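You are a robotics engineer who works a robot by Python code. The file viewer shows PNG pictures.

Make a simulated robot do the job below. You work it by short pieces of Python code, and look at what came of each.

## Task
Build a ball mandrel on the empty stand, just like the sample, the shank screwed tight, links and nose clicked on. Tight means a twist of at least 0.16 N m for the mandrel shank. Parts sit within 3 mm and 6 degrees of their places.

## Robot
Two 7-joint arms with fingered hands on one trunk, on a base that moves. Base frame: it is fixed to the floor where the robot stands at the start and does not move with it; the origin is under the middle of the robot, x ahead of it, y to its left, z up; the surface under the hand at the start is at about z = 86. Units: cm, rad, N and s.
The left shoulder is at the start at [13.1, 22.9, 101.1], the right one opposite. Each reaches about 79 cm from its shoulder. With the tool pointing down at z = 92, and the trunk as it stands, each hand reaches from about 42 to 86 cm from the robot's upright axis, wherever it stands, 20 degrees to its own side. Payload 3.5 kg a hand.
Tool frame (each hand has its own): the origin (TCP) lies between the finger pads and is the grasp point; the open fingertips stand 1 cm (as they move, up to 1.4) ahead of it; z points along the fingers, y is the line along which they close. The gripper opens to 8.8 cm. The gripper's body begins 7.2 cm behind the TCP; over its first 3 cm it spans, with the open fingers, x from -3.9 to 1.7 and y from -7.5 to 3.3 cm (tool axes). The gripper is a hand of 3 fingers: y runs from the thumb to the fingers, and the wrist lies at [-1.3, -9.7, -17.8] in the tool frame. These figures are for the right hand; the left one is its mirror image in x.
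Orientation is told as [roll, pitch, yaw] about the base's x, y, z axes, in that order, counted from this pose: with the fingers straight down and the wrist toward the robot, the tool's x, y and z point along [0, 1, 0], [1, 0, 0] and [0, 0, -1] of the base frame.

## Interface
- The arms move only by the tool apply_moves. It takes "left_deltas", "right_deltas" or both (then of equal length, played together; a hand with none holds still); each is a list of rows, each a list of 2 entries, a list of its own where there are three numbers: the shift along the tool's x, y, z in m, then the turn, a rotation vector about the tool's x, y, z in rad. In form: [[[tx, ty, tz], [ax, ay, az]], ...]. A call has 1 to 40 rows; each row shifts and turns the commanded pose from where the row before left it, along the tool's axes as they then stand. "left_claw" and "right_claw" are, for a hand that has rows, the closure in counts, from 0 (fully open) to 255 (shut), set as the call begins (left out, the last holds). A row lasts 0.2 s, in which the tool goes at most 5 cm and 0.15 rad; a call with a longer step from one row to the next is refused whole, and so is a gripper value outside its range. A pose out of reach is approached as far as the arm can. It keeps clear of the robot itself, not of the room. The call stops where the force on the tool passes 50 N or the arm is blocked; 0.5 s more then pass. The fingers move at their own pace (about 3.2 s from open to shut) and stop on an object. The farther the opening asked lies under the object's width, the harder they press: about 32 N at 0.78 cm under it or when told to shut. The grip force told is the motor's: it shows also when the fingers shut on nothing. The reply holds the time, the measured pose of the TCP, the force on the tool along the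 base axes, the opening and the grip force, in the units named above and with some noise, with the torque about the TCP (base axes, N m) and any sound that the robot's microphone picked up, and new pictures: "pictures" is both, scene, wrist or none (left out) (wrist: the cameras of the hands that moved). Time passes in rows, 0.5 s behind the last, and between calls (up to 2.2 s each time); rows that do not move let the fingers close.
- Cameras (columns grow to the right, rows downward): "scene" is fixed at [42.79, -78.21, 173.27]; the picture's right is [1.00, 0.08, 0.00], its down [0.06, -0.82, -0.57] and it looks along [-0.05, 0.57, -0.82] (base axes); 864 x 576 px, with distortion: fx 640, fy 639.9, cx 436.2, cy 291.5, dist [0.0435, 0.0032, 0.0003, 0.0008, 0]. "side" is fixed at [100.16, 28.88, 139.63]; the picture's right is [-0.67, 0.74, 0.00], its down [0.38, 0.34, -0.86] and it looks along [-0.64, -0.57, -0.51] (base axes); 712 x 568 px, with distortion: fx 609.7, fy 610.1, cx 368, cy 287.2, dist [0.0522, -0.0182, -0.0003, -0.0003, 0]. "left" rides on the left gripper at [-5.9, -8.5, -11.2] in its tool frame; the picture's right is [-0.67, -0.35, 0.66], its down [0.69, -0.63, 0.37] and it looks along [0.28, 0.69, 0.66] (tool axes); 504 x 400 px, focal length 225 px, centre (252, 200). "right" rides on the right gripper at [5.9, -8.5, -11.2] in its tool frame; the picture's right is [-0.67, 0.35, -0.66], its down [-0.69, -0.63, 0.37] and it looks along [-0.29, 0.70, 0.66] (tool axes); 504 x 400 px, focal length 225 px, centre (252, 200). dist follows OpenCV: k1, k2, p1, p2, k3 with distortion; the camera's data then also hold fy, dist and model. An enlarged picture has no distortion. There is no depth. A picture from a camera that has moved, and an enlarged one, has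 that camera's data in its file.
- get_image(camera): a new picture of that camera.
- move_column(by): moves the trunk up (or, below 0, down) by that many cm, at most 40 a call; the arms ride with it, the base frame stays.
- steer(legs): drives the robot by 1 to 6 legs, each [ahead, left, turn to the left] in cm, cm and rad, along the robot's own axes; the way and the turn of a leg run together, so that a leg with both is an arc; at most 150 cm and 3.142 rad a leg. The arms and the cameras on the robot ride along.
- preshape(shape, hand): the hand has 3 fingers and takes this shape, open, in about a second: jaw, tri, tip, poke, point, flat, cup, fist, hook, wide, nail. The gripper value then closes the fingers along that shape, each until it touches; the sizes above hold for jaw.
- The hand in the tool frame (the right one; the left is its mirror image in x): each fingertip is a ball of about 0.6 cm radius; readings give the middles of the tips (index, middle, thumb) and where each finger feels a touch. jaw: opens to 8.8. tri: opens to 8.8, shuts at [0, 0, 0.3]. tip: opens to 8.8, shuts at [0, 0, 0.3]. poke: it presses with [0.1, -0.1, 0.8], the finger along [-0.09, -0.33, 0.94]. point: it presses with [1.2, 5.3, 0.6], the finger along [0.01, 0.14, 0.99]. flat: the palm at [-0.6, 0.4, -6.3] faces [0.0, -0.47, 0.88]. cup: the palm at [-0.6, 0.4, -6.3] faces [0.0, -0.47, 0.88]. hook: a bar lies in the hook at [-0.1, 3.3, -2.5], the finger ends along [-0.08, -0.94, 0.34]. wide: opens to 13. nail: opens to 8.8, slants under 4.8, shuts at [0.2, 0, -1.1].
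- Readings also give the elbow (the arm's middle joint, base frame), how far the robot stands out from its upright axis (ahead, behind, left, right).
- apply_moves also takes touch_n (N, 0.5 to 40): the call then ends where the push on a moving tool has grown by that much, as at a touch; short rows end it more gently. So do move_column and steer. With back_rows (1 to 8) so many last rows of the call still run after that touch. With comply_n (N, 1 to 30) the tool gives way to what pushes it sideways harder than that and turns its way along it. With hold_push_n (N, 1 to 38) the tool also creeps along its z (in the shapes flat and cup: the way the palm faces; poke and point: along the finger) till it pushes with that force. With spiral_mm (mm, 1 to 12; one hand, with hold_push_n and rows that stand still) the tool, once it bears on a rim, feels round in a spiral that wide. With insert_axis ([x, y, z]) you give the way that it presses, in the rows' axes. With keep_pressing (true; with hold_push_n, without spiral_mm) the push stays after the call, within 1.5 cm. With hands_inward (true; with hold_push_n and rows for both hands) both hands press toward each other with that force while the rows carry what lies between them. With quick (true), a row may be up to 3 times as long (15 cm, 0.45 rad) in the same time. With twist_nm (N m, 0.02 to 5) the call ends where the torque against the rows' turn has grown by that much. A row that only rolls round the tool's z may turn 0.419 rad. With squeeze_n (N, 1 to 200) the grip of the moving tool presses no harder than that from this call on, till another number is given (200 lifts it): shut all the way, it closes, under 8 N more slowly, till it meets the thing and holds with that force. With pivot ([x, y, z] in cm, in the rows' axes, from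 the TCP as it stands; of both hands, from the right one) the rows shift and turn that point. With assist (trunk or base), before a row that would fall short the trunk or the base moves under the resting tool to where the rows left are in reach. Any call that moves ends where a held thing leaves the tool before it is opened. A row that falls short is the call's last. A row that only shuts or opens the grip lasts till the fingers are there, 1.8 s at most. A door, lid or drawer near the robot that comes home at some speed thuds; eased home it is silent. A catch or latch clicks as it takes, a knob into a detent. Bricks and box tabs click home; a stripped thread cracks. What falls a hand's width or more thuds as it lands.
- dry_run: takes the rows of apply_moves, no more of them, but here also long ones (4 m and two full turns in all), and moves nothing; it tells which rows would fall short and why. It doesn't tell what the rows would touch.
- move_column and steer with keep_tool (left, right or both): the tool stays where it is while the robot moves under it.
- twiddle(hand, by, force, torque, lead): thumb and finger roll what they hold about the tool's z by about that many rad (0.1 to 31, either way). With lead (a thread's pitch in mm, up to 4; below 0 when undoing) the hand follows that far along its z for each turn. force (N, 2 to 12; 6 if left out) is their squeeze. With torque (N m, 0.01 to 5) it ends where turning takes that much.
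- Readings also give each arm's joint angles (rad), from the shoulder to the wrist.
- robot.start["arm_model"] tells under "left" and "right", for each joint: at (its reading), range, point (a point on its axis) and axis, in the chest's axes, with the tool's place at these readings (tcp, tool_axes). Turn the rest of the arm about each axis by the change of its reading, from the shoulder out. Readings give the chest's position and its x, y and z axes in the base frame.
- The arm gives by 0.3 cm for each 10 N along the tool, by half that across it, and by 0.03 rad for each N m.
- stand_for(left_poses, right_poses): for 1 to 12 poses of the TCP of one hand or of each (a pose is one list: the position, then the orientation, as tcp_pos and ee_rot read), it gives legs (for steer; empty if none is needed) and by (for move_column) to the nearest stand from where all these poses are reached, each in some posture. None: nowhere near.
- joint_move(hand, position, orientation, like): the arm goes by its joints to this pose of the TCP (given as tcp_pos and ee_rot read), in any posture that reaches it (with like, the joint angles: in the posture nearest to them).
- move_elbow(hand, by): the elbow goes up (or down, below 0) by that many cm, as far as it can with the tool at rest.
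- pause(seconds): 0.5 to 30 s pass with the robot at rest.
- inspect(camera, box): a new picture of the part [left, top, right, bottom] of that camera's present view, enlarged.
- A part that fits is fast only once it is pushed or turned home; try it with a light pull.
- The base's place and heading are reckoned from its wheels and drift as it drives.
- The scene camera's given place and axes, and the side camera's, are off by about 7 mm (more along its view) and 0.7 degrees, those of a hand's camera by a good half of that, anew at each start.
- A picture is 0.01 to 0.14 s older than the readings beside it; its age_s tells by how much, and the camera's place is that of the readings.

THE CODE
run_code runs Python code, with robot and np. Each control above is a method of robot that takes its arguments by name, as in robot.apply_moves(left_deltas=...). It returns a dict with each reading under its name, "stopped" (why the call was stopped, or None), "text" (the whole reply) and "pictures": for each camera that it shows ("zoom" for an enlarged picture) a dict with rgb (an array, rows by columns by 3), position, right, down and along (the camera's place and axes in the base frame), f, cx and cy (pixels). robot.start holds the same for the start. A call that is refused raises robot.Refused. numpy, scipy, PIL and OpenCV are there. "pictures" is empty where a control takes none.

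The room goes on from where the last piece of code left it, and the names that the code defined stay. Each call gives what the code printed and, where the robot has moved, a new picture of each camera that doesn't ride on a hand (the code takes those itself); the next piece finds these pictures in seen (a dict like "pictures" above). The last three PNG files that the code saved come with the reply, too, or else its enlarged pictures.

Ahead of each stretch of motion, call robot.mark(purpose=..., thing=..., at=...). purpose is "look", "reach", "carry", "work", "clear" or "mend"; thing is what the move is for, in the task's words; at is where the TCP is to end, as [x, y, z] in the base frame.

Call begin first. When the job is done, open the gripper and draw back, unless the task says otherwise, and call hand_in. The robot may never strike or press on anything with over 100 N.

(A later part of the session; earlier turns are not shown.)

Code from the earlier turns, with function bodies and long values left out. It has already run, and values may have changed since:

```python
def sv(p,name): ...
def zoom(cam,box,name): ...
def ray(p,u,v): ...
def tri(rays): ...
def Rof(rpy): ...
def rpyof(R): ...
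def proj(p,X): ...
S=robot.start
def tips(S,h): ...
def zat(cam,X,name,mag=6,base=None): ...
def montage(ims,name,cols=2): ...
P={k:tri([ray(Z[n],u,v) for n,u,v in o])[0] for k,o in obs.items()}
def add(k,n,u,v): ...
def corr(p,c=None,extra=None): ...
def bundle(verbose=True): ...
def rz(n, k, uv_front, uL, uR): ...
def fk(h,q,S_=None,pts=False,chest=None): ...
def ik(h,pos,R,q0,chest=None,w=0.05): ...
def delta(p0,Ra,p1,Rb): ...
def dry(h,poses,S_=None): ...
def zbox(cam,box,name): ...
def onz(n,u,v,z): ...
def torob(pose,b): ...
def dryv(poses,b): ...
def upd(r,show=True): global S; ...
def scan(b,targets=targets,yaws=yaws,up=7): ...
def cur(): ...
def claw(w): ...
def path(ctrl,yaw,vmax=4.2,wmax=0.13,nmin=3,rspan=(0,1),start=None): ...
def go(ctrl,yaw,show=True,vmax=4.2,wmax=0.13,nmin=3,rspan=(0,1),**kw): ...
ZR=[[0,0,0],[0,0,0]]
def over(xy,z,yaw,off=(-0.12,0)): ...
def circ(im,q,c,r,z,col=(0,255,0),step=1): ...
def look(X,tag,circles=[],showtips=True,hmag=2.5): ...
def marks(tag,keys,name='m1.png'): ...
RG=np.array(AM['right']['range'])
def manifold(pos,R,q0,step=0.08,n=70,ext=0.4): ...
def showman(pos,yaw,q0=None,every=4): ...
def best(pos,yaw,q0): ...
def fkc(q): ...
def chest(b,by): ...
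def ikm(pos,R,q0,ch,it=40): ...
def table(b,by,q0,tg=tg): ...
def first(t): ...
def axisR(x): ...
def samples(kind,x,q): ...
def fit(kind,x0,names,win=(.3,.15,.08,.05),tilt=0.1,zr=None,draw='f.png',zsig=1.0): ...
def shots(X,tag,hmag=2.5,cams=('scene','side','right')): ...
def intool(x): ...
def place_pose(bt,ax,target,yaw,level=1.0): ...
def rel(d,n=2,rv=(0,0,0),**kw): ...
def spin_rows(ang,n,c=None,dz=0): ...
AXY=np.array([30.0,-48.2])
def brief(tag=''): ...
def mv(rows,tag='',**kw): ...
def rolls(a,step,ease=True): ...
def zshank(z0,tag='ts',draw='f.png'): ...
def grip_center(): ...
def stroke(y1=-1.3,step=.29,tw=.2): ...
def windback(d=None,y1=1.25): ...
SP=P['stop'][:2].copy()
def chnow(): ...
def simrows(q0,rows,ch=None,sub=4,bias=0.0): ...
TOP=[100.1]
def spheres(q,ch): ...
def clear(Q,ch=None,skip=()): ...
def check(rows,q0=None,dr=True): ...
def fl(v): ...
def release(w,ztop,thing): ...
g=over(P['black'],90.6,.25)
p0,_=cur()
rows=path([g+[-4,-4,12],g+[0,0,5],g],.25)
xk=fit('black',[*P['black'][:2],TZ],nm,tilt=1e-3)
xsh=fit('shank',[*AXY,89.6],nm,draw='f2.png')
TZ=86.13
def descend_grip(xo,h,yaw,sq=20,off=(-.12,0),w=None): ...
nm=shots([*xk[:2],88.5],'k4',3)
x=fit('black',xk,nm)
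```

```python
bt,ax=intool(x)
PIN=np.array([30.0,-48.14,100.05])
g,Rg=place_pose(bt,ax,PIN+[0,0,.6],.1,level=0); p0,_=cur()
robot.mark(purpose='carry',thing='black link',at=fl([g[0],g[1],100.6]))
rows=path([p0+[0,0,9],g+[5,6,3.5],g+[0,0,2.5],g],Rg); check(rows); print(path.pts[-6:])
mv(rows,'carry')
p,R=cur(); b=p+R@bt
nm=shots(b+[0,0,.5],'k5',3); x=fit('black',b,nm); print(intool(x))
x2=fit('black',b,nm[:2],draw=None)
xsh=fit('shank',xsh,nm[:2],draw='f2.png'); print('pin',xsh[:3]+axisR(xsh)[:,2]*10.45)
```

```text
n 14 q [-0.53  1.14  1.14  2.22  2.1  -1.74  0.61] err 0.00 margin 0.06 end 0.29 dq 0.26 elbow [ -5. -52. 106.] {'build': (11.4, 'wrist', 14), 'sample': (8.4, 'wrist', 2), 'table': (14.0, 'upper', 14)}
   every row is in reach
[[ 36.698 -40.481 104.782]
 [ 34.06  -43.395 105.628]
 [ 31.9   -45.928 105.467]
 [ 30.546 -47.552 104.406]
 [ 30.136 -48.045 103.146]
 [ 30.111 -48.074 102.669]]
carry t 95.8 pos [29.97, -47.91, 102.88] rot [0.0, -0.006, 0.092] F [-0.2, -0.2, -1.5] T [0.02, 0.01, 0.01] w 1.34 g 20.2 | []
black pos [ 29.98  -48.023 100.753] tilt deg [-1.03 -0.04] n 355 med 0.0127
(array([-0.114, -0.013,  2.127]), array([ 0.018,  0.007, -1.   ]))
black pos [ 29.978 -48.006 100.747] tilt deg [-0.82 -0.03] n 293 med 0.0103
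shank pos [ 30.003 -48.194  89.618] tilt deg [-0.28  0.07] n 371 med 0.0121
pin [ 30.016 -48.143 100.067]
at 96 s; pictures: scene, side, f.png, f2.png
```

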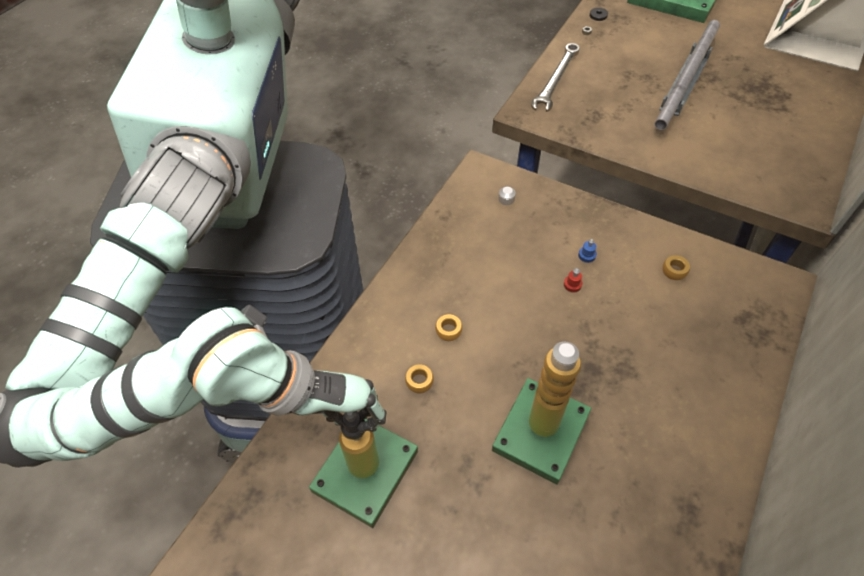

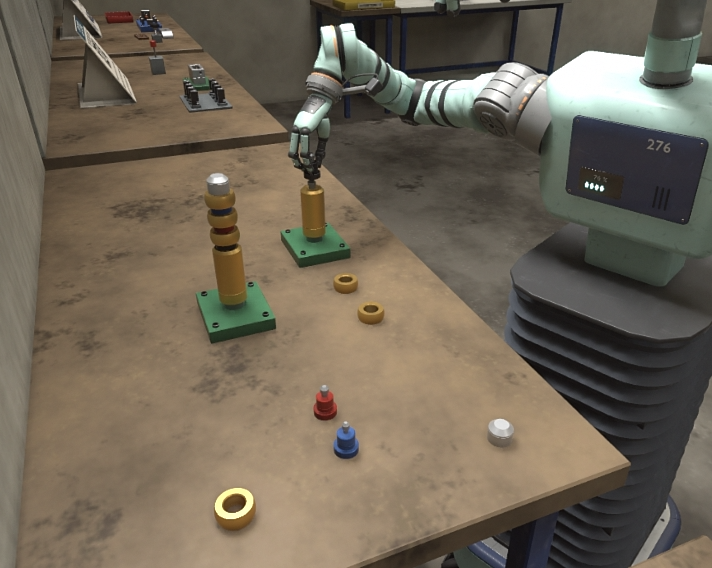

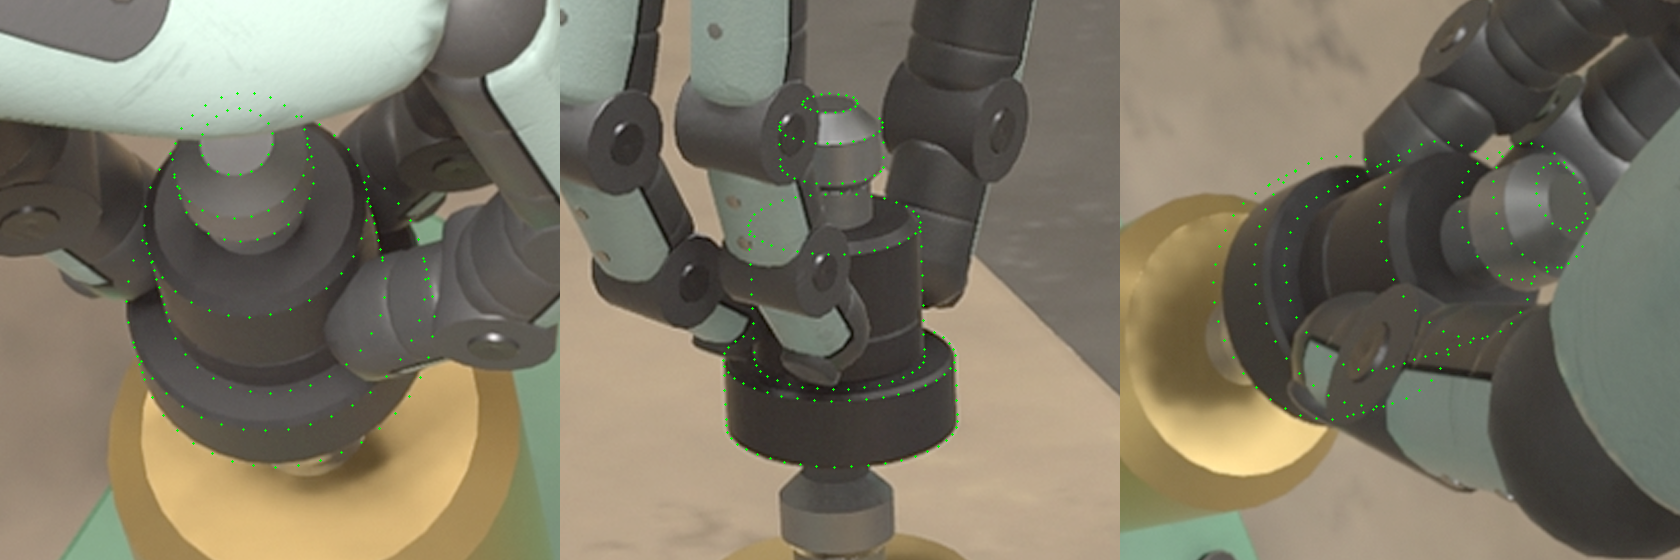

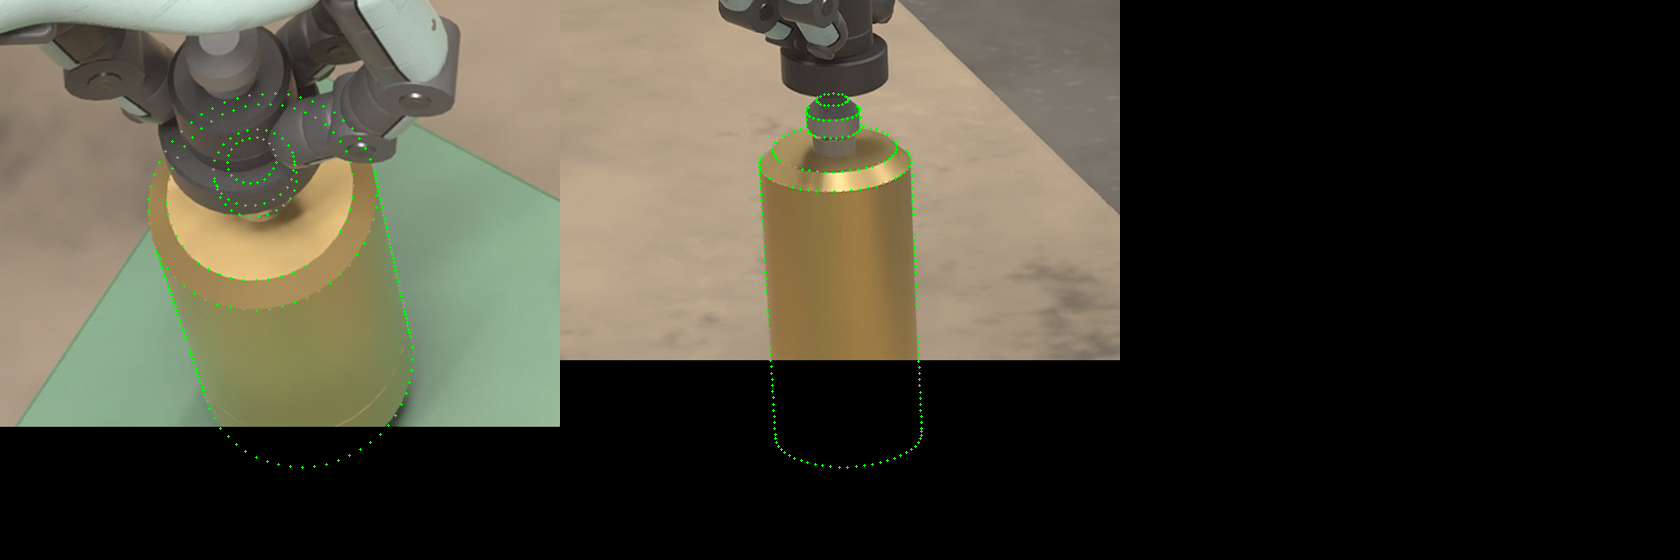

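```python
PIN=xsh[:3]+axisR(xsh)[:,2]*10.45
def seat(x,pin,zseat,touch=6,k=.9):
    d=pin[:2]-x[:2]; dz=x[2]-zseat+.15-.3
    return mv(rel([d[0]*k,d[1]*k,-.3],1)+rel([0,0,-dz],int(np.ceil(dz/.25))),'seat',touch_n=touch)
bt,ax=intool(x2)
seat(x2,PIN,98.62)
p,R=cur(); b=p+R@bt
nm=shots(b+[0,0,.5],'k6',3); x=fit('black',b,nm[:2]); print(intool(x))
```

```text
seat t 98.4 pos [29.97, -47.87, 100.62] rot [-0.002, -0.006, 0.094] F [2.5, 0.3, -0.7] T [0.02, -0.03, 0.07] w 1.39 g 19.8 | ['heard: snap', "stopped in row 9 (right hand): the force on the tool changed by as much as was asked; the commanded pose now lies on the row's line, as far along as the tool got"]
black pos [ 30.017 -48.134  98.626] tilt deg [-0.19 -0.28] n 295 med 0.01
(array([-0.263,  0.01 ,  1.994]), array([ 0.002,  0.001, -1.   ]))
at 98 s; pictures: scene, side, f.png
```

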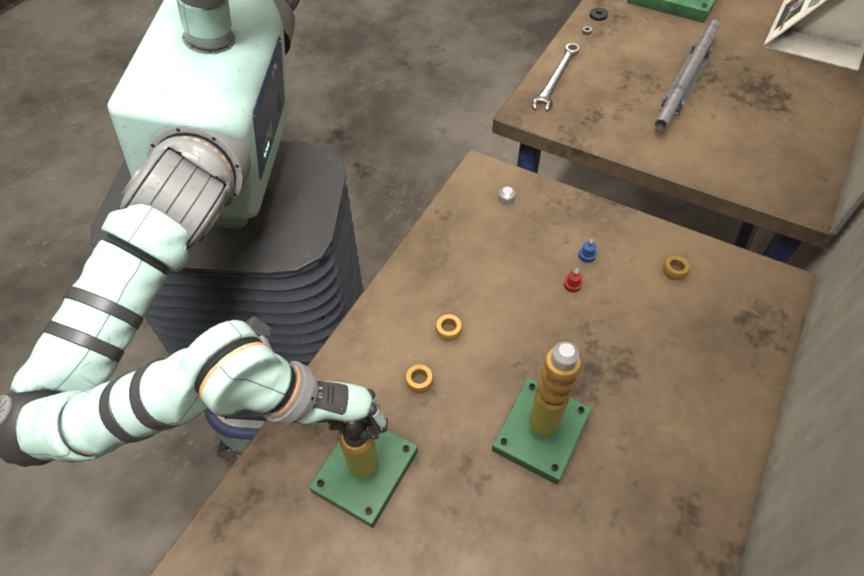

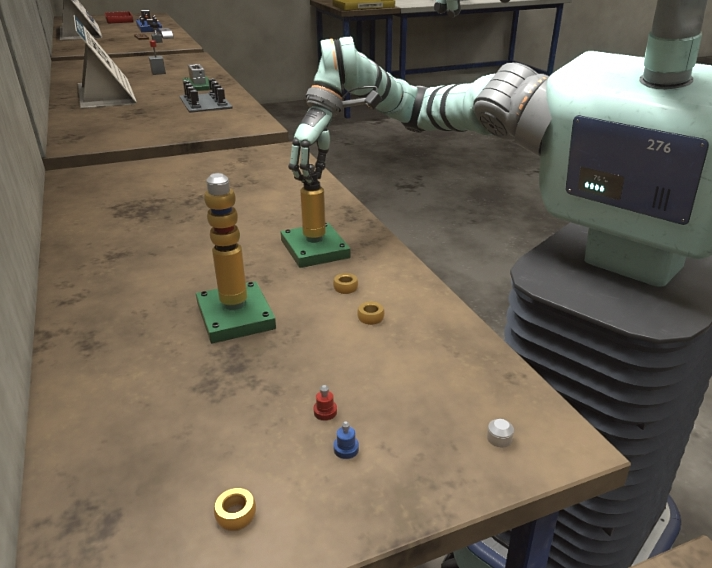

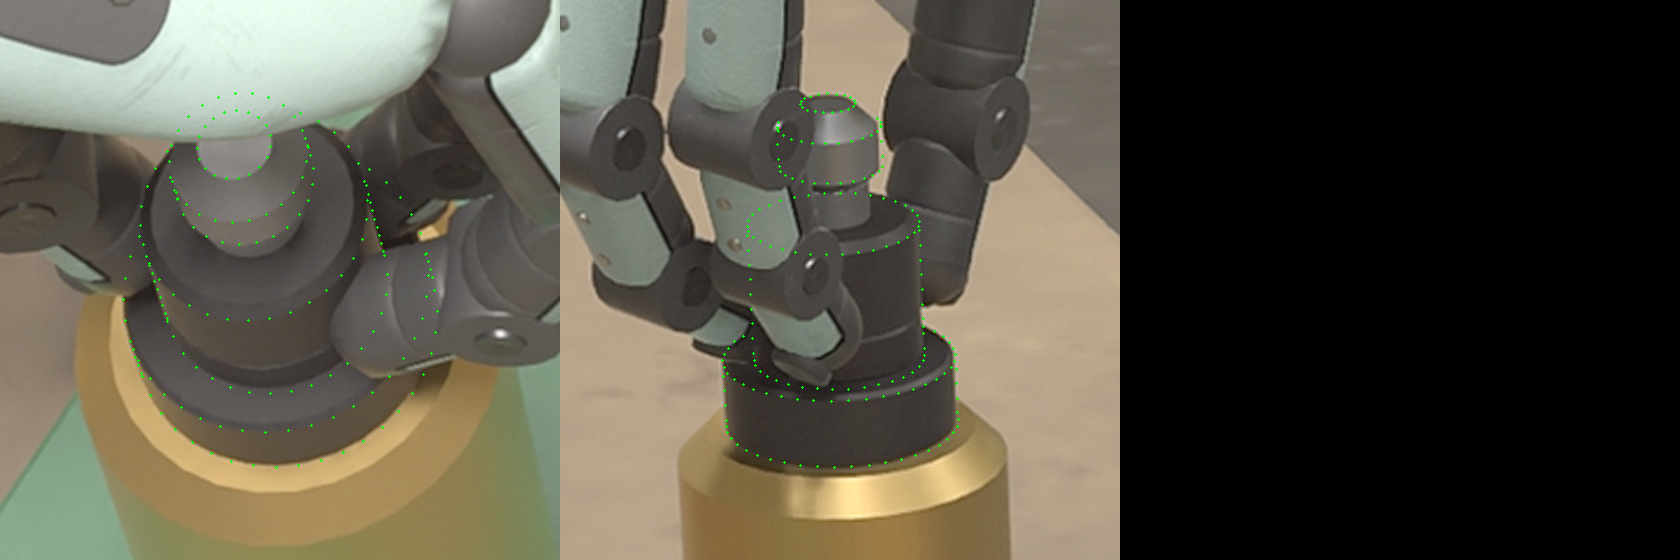

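```python
def pull(kind,thing,x):
    p,R=cur(); robot.mark(purpose='work',thing=thing,at=fl(p+[0,0,.2]))
    r=mv(rel([0,0,.42],6),'pull',touch_n=3)
    nm=shots(x[:3]+[0,0,.5],'pl',cams=('scene','side')); return r,fit(kind,x[:3],nm)
r,x=pull('black','black link',x)
```

```text
pull t 99.5 pos [29.97, -47.89, 100.63] rot [-0.002, -0.006, 0.094] F [1.0, 1.3, -0.6] T [0.01, -0.01, 0.04] w 1.39 g 20.0 | ["stopped in row 3 (right hand): the force on the tool changed by as much as was asked; the commanded pose now lies on the row's line, as far along as the tool got"]
black pos [ 30.017 -48.135  98.623] tilt deg [-0.15 -0.27] n 294 med 0.009
at 99 s; pictures: scene, side, f.png
```

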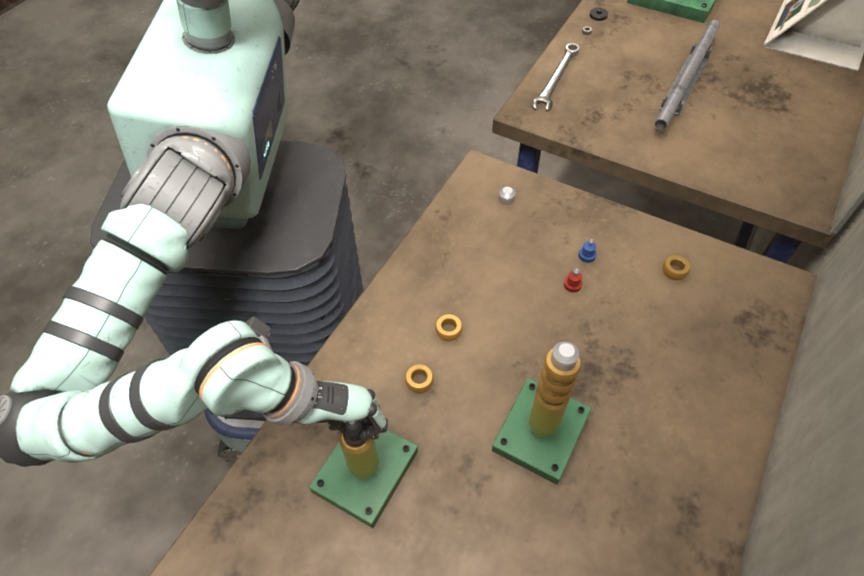

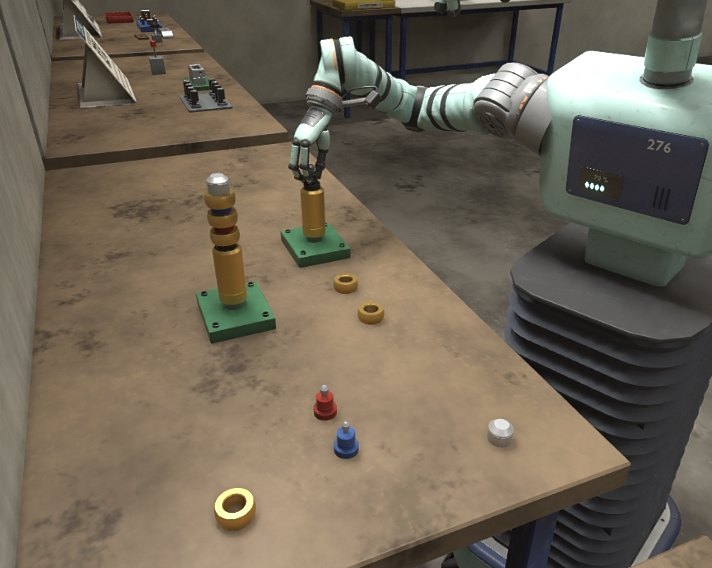

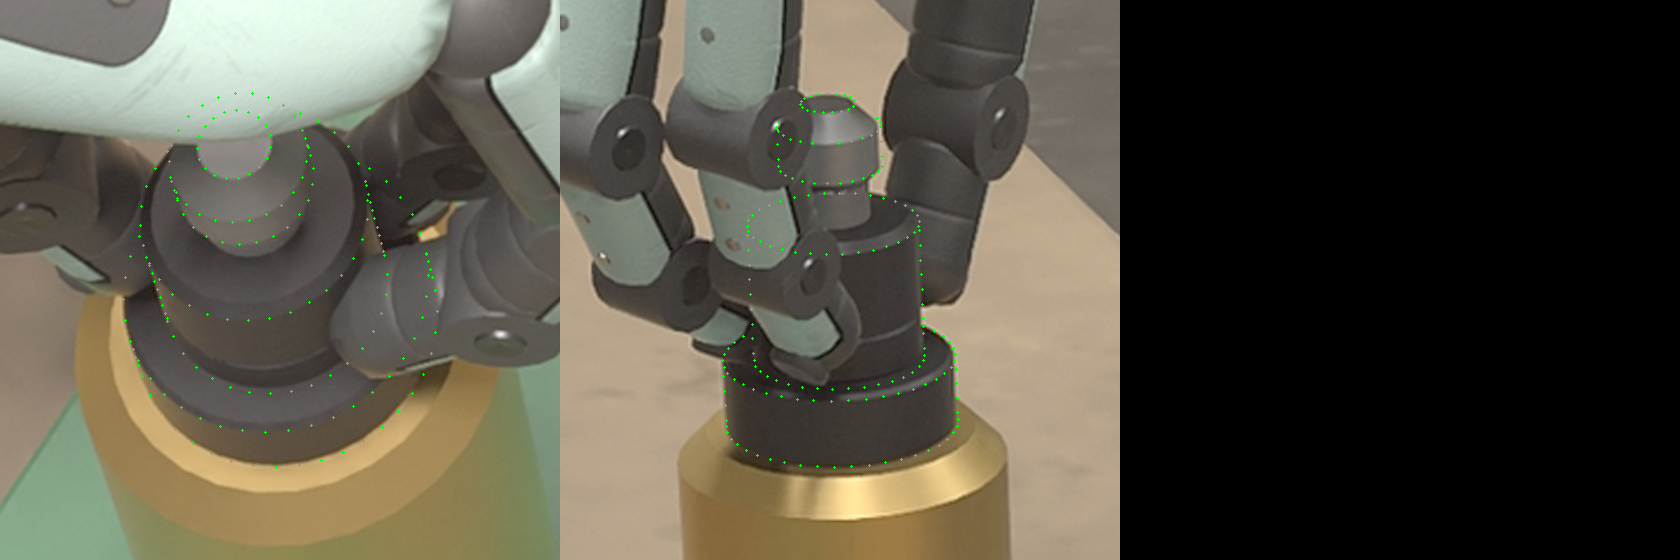

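```python
XB=x.copy(); TOP[0]=103
release(4.2,105.0,'black link')
yw=.2
g=over(P['ring1'],89.6,yw); p0,_=cur()
robot.mark(purpose='reach',thing='first ball',at=fl([g[0],g[1],87.3]))
rows=path([g+[0,0,16.5],g],yw); Q=check(rows+[[[0,0,.023],[0,0,0]]]); print(clear(Q))
print(path.pts)
```

```text
release t 101.6 pos [30.0, -48.01, 105.1] rot [0.0, 0.006, 0.092] F [0.6, -0.7, 0.0] T [0.01, -0.04, -0.01] w 4.24 g 0.1 | []
  n 10 q [-0.27  1.47  0.12  2.42  1.16 -1.06  1.02] err 0.00 margin 0.06 end 0.10 dq 0.21 elbow [  4. -54. 110.] {'build': (3.9, 'fore', 10), 'sample': (17.1, 'wrist', 8), 'table': (14.3, 'fore', 10)}
   every row is in reach
{'build': (1.1, 'tip', 0), 'sample': (12.5, 'fing', 6), 'table': (14.3, 'fore', 10)}
[[ 30.    -48.01  105.1  ]
 [ 30.3   -47.327 105.138]
 [ 31.202 -45.275 105.123]
 [ 32.684 -41.902 104.539]
 [ 34.148 -38.57  102.842]
 [ 35.259 -36.04   99.935]
 [ 35.912 -34.555  96.255]
 [ 36.184 -33.935  92.585]
 [ 36.238 -33.813  90.347]
 [ 36.241 -33.806  89.6  ]]
at 102 s; pictures: scene, side
```

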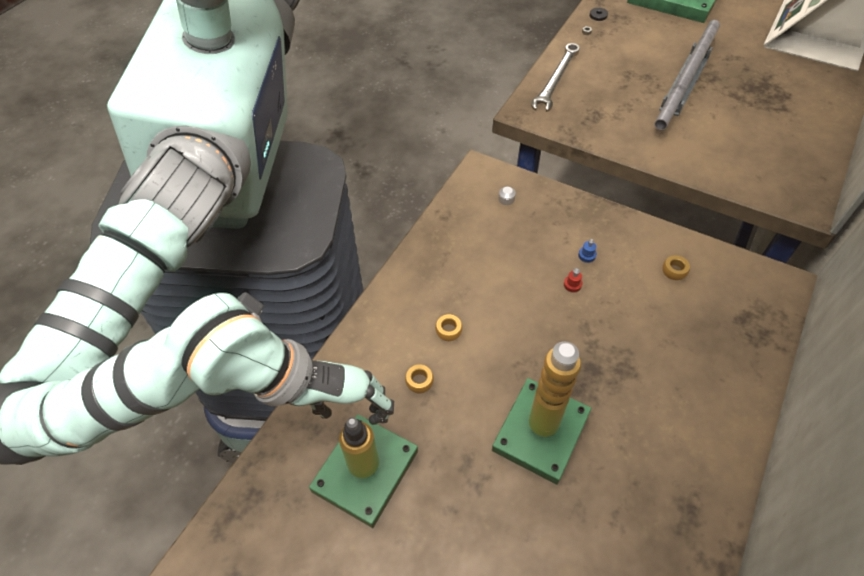

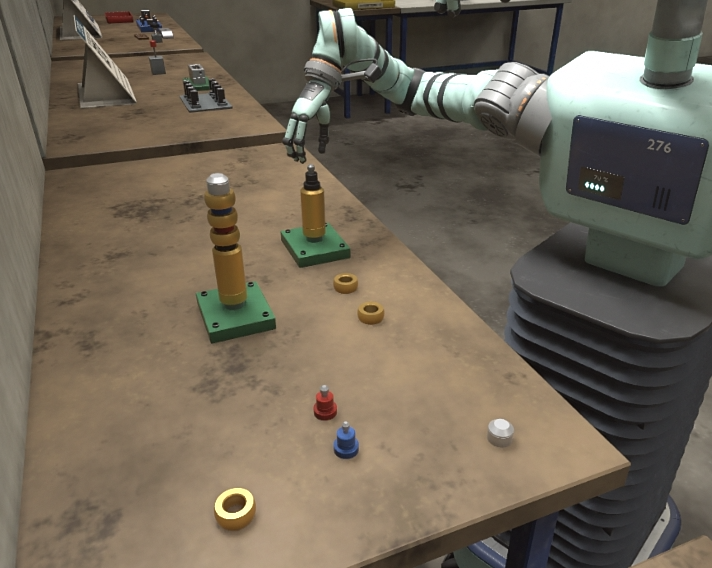

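```python
for yw in [-.7,-.45,-.2,0,.2]:
    g=over(P['ring1'],89.6,yw); print(yw)
    rows=path([g+[0,0,16.5],g],yw); Q=check(rows+[[[0,0,.012],[0,0,0]]]*2)
```

```text
-0.7
  n 11 q [-1.15  2.26  0.83  2.43  1.15 -1.49  2.72] err 0.00 margin 0.00 end 0.00 dq 0.34 elbow [ 19. -49. 124.] {'build': (8.7, 'fore', 11), 'sample': (18.3, 'wrist', 9), 'table': (14.2, 'fore', 11)}
   every row is in reach
-0.45
  n 11 q [-1.15  2.15  0.8   2.45  0.95 -1.3   2.41] err 0.00 margin 0.00 end 0.00 dq 0.41 elbow [ 16. -50. 123.] {'build': (7.9, 'fore', 11), 'sample': (18.4, 'wrist', 11), 'table': (14.2, 'fore', 11)}
   every row is in reach
-0.2
  n 11 q [-0.82  2.12  0.44  2.45  0.76 -1.01  2.16] err 0.00 margin 0.00 end 0.06 dq 0.26 elbow [ 14. -50. 124.] {'build': (6.9, 'wrist', 8), 'sample': (18.1, 'wrist', 7), 'table': (14.2, 'fore', 11)}
   every row is in reach
0
  n 11 q [-0.16  1.7  -0.1   2.47  0.95 -1.05  1.53] err 0.00 margin 0.02 end 0.04 dq 0.23 elbow [  8. -54. 116.] {'build': (5.2, 'fore', 11), 'sample': (17.7, 'wrist', 7), 'table': (14.2, 'fore', 11)}
   every row is in reach
0.2
  n 11 q [-0.27  1.47  0.11  2.42  1.16 -1.06  1.02] err 0.00 margin 0.06 end 0.10 dq 0.21 elbow [  4. -54. 110.] {'build': (3.9, 'fore', 11), 'sample': (17.1, 'wrist', 8), 'table': (14.2, 'fore', 11)}
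   every row is in reach
at 102 s; pictures: scene, side
```

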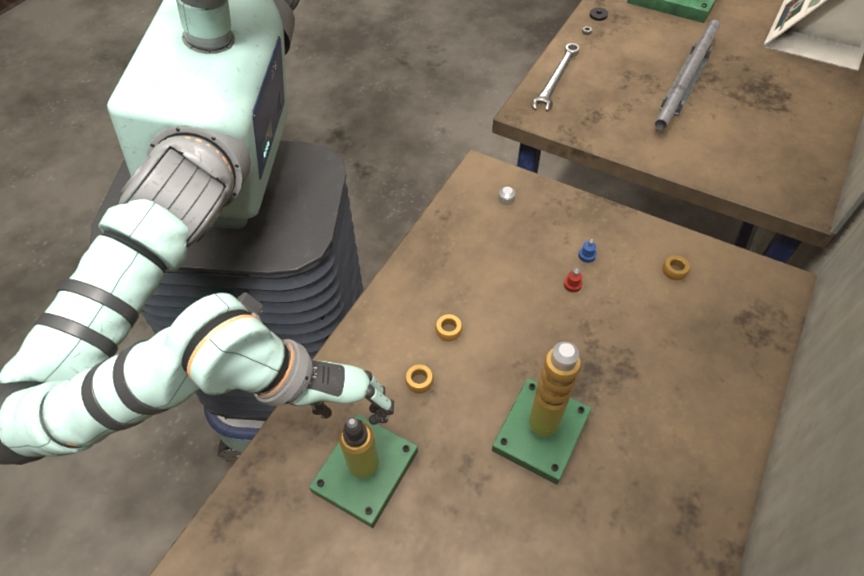

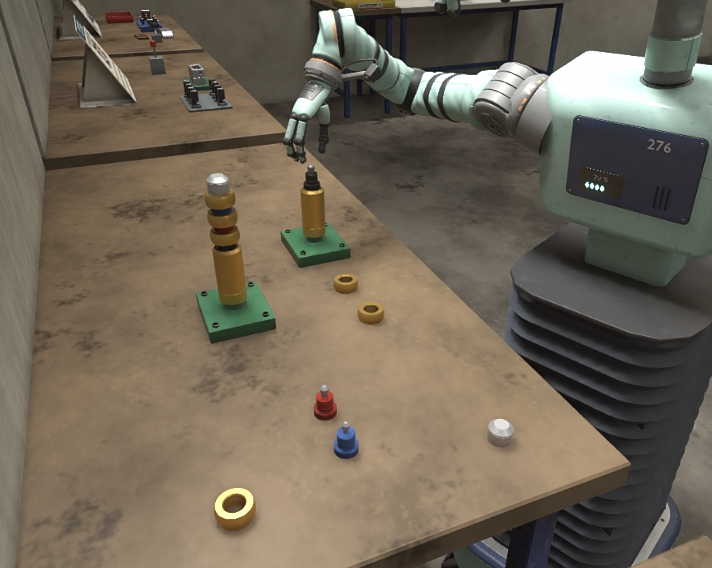

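```python
yw=0.0; g=over(P['ring1'],89.4,yw)
rows=path([g+[0,0,16.5],g],yw); check(rows+[[[0,0,.011],[0,0,0]]]*2)
mv(rows,'reach',right_claw=claw(5.9)); print(S['right_joint angles'],S['right_elbow'],clear([S['right_joint angles']]))
nm=shots([*P['ring1'][:2],87.5],'r1',3); xr=fit('ring',[*P['ring1'][:2],TZ],nm,tilt=1e-3); print(intool(xr))
xh=fit('ring',xr,nm[2:],tilt=1e-4,zsig=1e-3,draw=None)
look([*P['ring1'][:2],88.5],'r1b')
```

```text
n 11 q [-0.16  1.69 -0.09  2.47  0.96 -1.06  1.52] err 0.00 margin 0.02 end 0.04 dq 0.23 elbow [  8. -54. 116.] {'build': (5.2, 'fore', 11), 'sample': (17.7, 'wrist', 7), 'table': (14.2, 'fore', 11)}
   every row is in reach
reach t 104.3 pos [36.35, -33.8, 89.45] rot [-0.004, 0.004, 0.003] F [-0.7, 0.5, 0.7] T [-0.04, 0.02, 0.03] w 5.69 g 0.0 | []
[-0.302, 1.703, 0.141, 2.478, 1.086, -1.08, 1.464] [7.06, -54.19, 116.56] {'build': (5.6, 'wrist', 0), 'sample': (12.0, 'fing', 0), 'table': (16.4, 'fore', 0)}
ring pos [ 36.339 -33.897  86.148] tilt deg [-0.01 -0.06] n 381 med 0.0131
(array([-0.084,  0.002,  3.303]), array([-0.004, -0.005, -1.   ]))
ring pos [ 36.353 -33.887  86.148] tilt deg [-0.01 -0.06] n 133 med 0.0055
at 104 s; pictures: scene, side, f.png, v1.png, v2.png
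```

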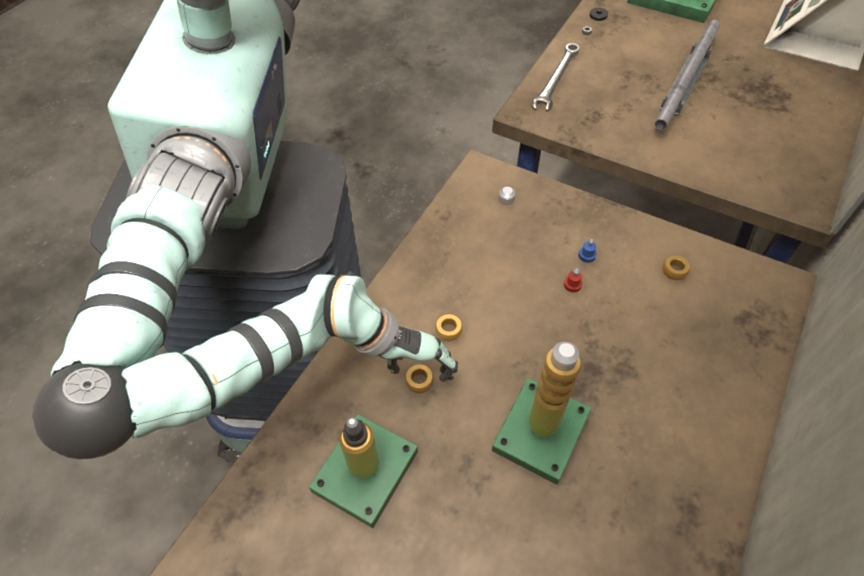

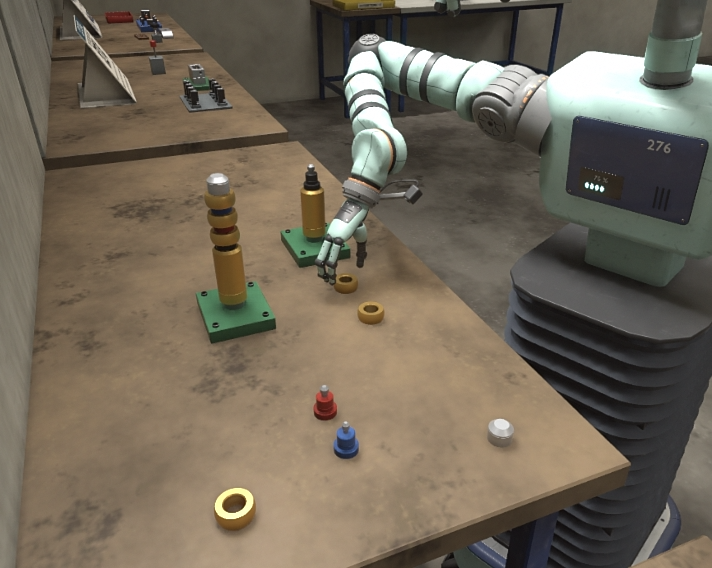

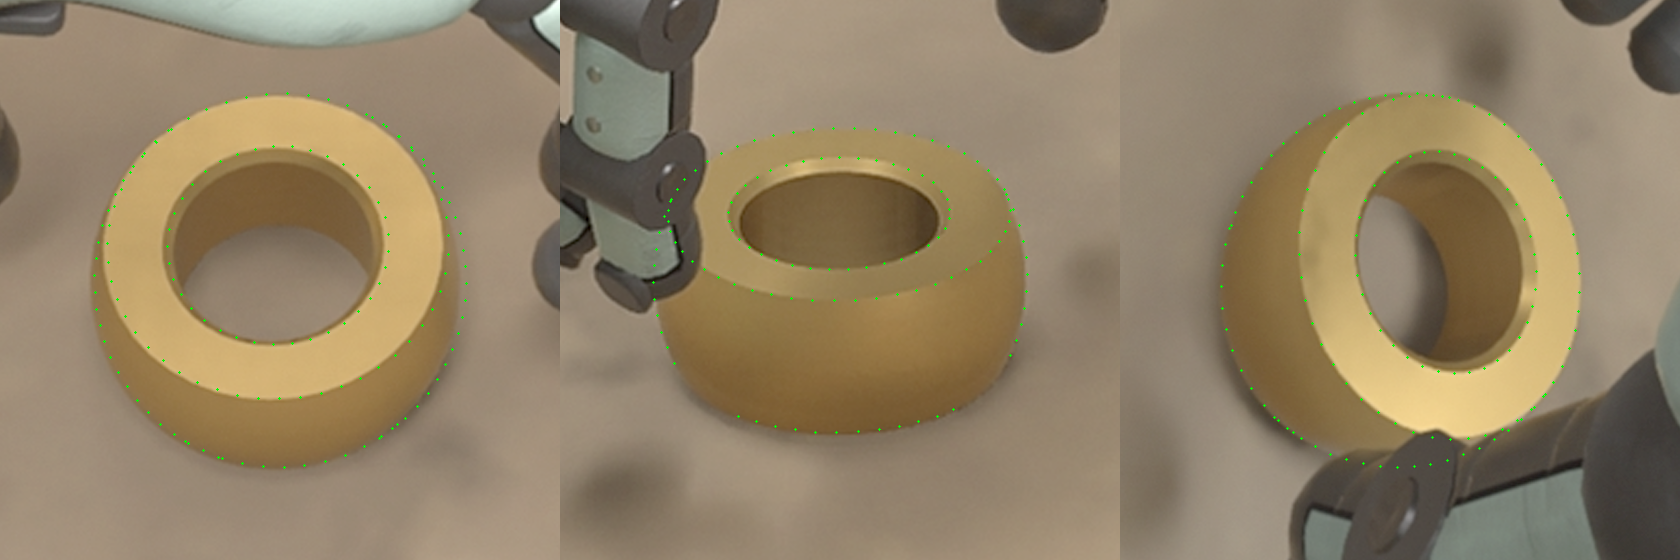

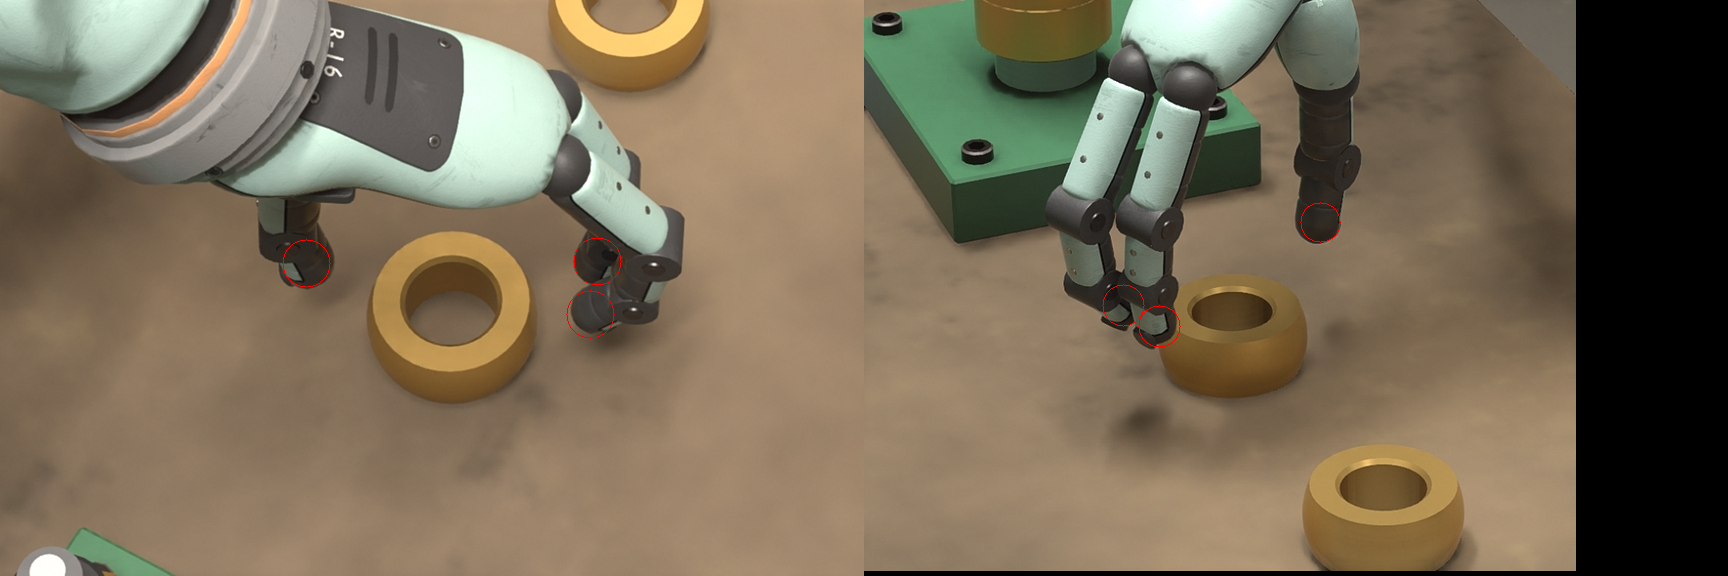

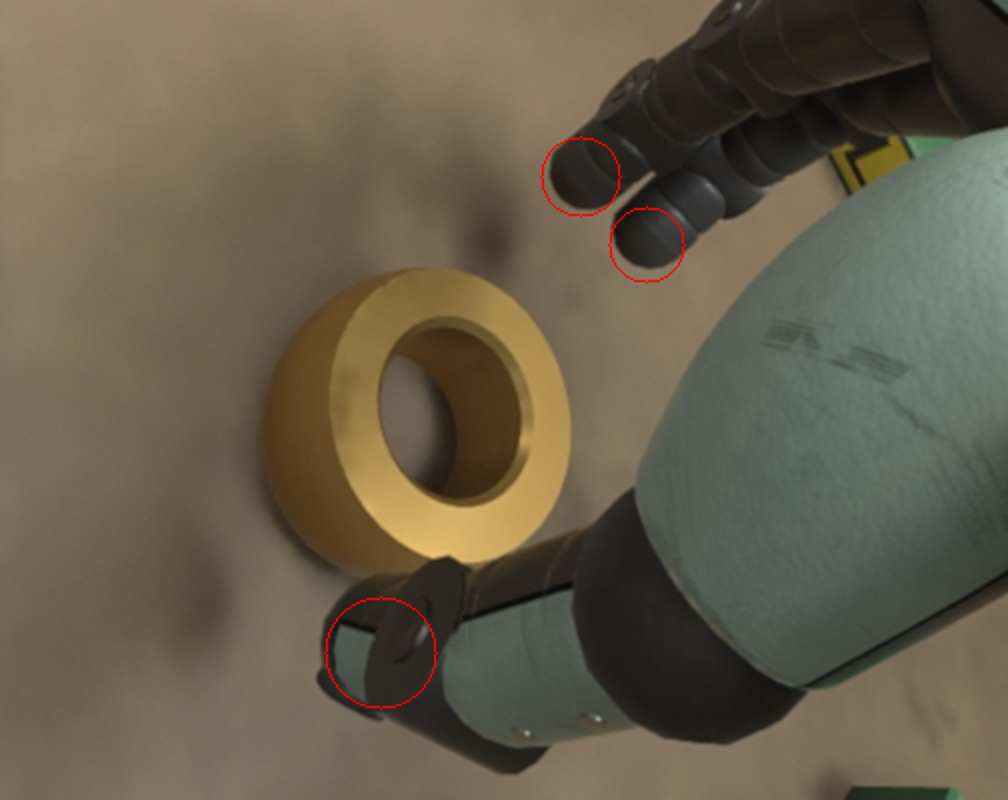

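```python
xr[2]=TZ
descend_grip(xr,1.17,0.0,sq=12)
nm=shots([*xr[:2],87.5],'r2',3); x=fit('ring',xr,nm); print(intool(x))
```

```text
down t 105.1 pos [36.34, -33.86, 87.29] rot [-0.002, -0.004, 0.004] F [0.0, 0.0, 0.2] T [0.03, 0.03, 0.02] w 5.69 g 0.1 | []
   want [ 36.339 -33.777  87.3  ]
grip t 106.8 pos [36.32, -33.84, 87.3] rot [-0.001, -0.004, 0.004] F [-1.0, -0.6, 0.2] T [-0.01, 0.02, 0.0] w 3.62 g 12.1 | ['right_mean force: [0.02, 0.02, 0.05]']
   [[0.5, 2.37, 0.33], [-0.94, 2.34, 0.3], [-0.01, -2.44, 0.17]] [[0.37, 2.07, 0.36], [-0.83, 2.0, 0.31], [-0.02, -2.1, 0.23]]
ring pos [ 36.368 -33.934  86.128] tilt deg [-0.66 -1.08] n 288 med 0.0108
(array([-0.093,  0.043,  1.172]), array([ 0.011, -0.015, -1.   ]))
at 107 s; pictures: scene, side, f.png
```

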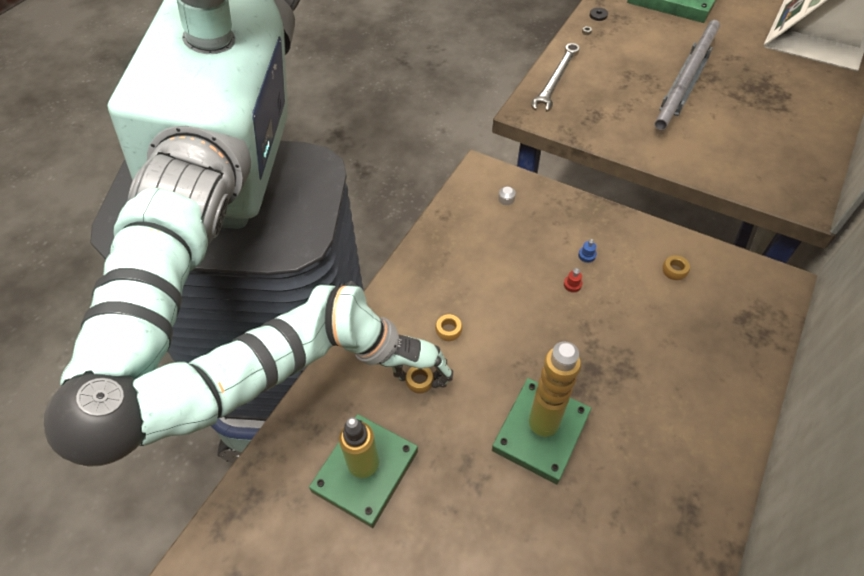

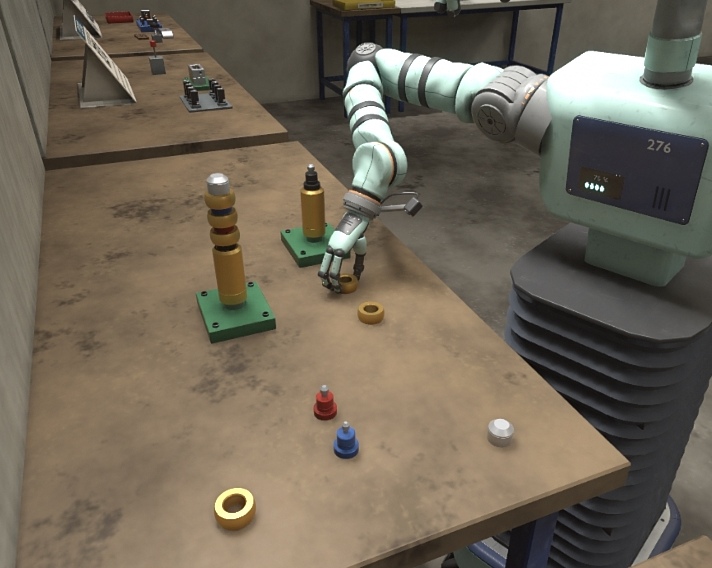

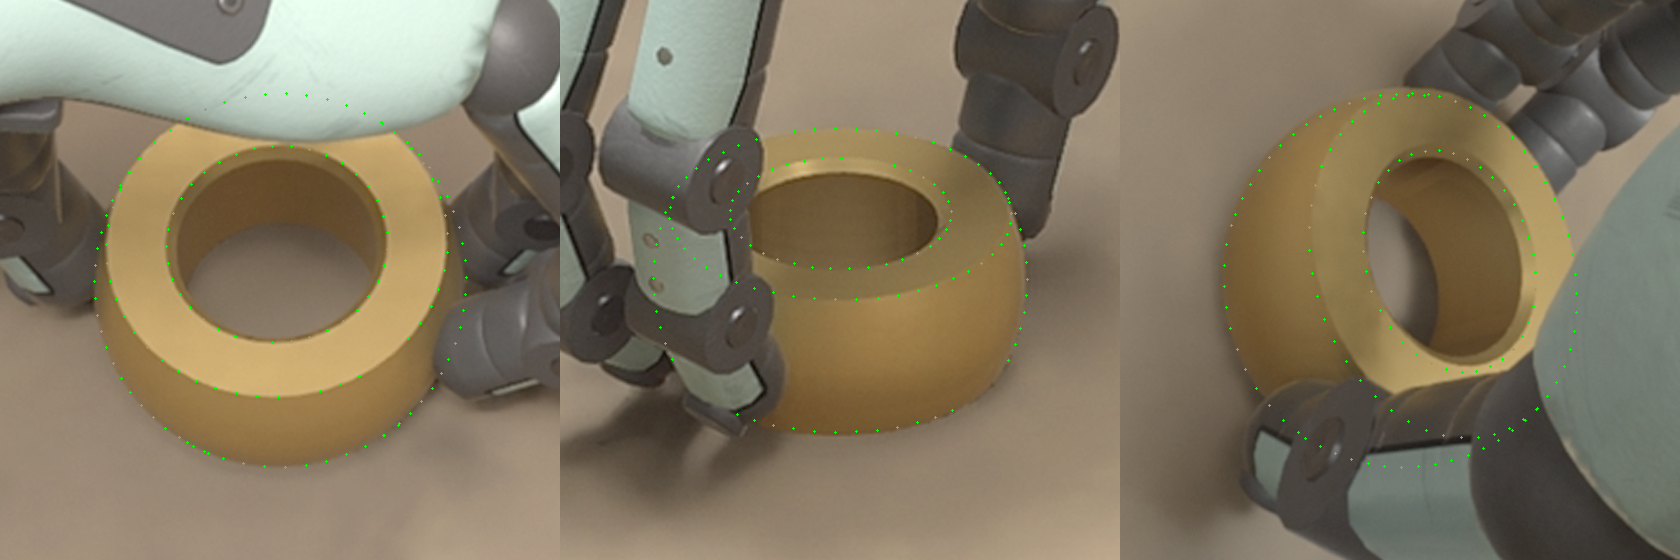

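```python
def axis_at(z): return np.array([30.012,-48.19+(z-89.6)*0.0045,z])
def carry(kind,thing,x,zhover,zseat,yaw,ctrl,tag):
    global bt,ax
    bt,ax=intool(x)
    g,Rg=place_pose(bt,ax,axis_at(zhover),yaw,level=0); p0,_=cur()
    robot.mark(purpose='carry',thing=thing,at=fl([g[0],g[1],zseat+bt[2]]))
    rows=path(ctrl(p0,g),Rg); check(rows)
    pts=path.pts; dd=np.linalg.norm(pts[:,:2]-AXY,axis=1); print('dist/bottom-top',np.c_[dd,pts[:,2]-bt[2]-TOP[0]][-7:].round(1).tolist())
    assert ((dd>6)|(pts[:,2]-bt[2]-TOP[0]>0.2)).all()
    t=robot.dry_run(right_deltas=rows+[[[0,0,.02],[0,0,0]]]*2)['text']; assert t.startswith('every'),t
    mv(rows,'carry'); print(S['right_joint angles'],S['right_elbow'])
    p,R=cur(); b=p+R@bt
    nm=shots(b+[0,0,.5],tag,3); x=fit(kind,b,nm); x2=fit(kind,x,nm[:2],draw=None); print(intool(x2),'off',axis_at(zhover)-x2[:3])
    return x2
x=carry('ring','first ball',x,103.4,99.52,0.0,lambda p0,g:[p0+[0,0,12],g+[3,7,3],g+[0,0,2.2],g],'r3')
```

```text
n 11 q [-0.55  1.18  1.21  2.24  2.1  -1.78  0.77] err 0.00 margin 0.02 end 0.27 dq 0.25 elbow [ -4. -52. 108.] {'build': (5.2, 'fore', 0), 'sample': (17.8, 'wrist', 1), 'table': (14.2, 'fore', 0)}
   every row is in reach
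dist/bottom-top [[13.6, -3.6], [11.3, -0.4], [8.2, 2.1], [4.3, 3.0], [1.4, 2.3], [0.2, 1.0], [0.2, 0.4]]
carry t 109.3 pos [29.86, -47.91, 104.67] rot [0.002, -0.005, -0.003] F [-0.2, 0.6, -1.8] T [-0.01, 0.02, 0.01] w 3.52 g 11.9 | []
[-0.578, 1.185, 1.218, 2.246, 2.093, -1.754, 0.761] [-4.76, -52.41, 107.99]
ring pos [ 29.838 -48.005 103.353] tilt deg [ 0.15 -0.43] n 285 med 0.0107
ring pos [ 29.838 -47.997 103.347] tilt deg [ 0.13 -0.53] n 220 med 0.0066
(array([-0.089, -0.028,  1.323]), array([-0.   , -0.004, -1.   ])) off [ 0.174 -0.131  0.053]
at 109 s; pictures: scene, side, f.png
```

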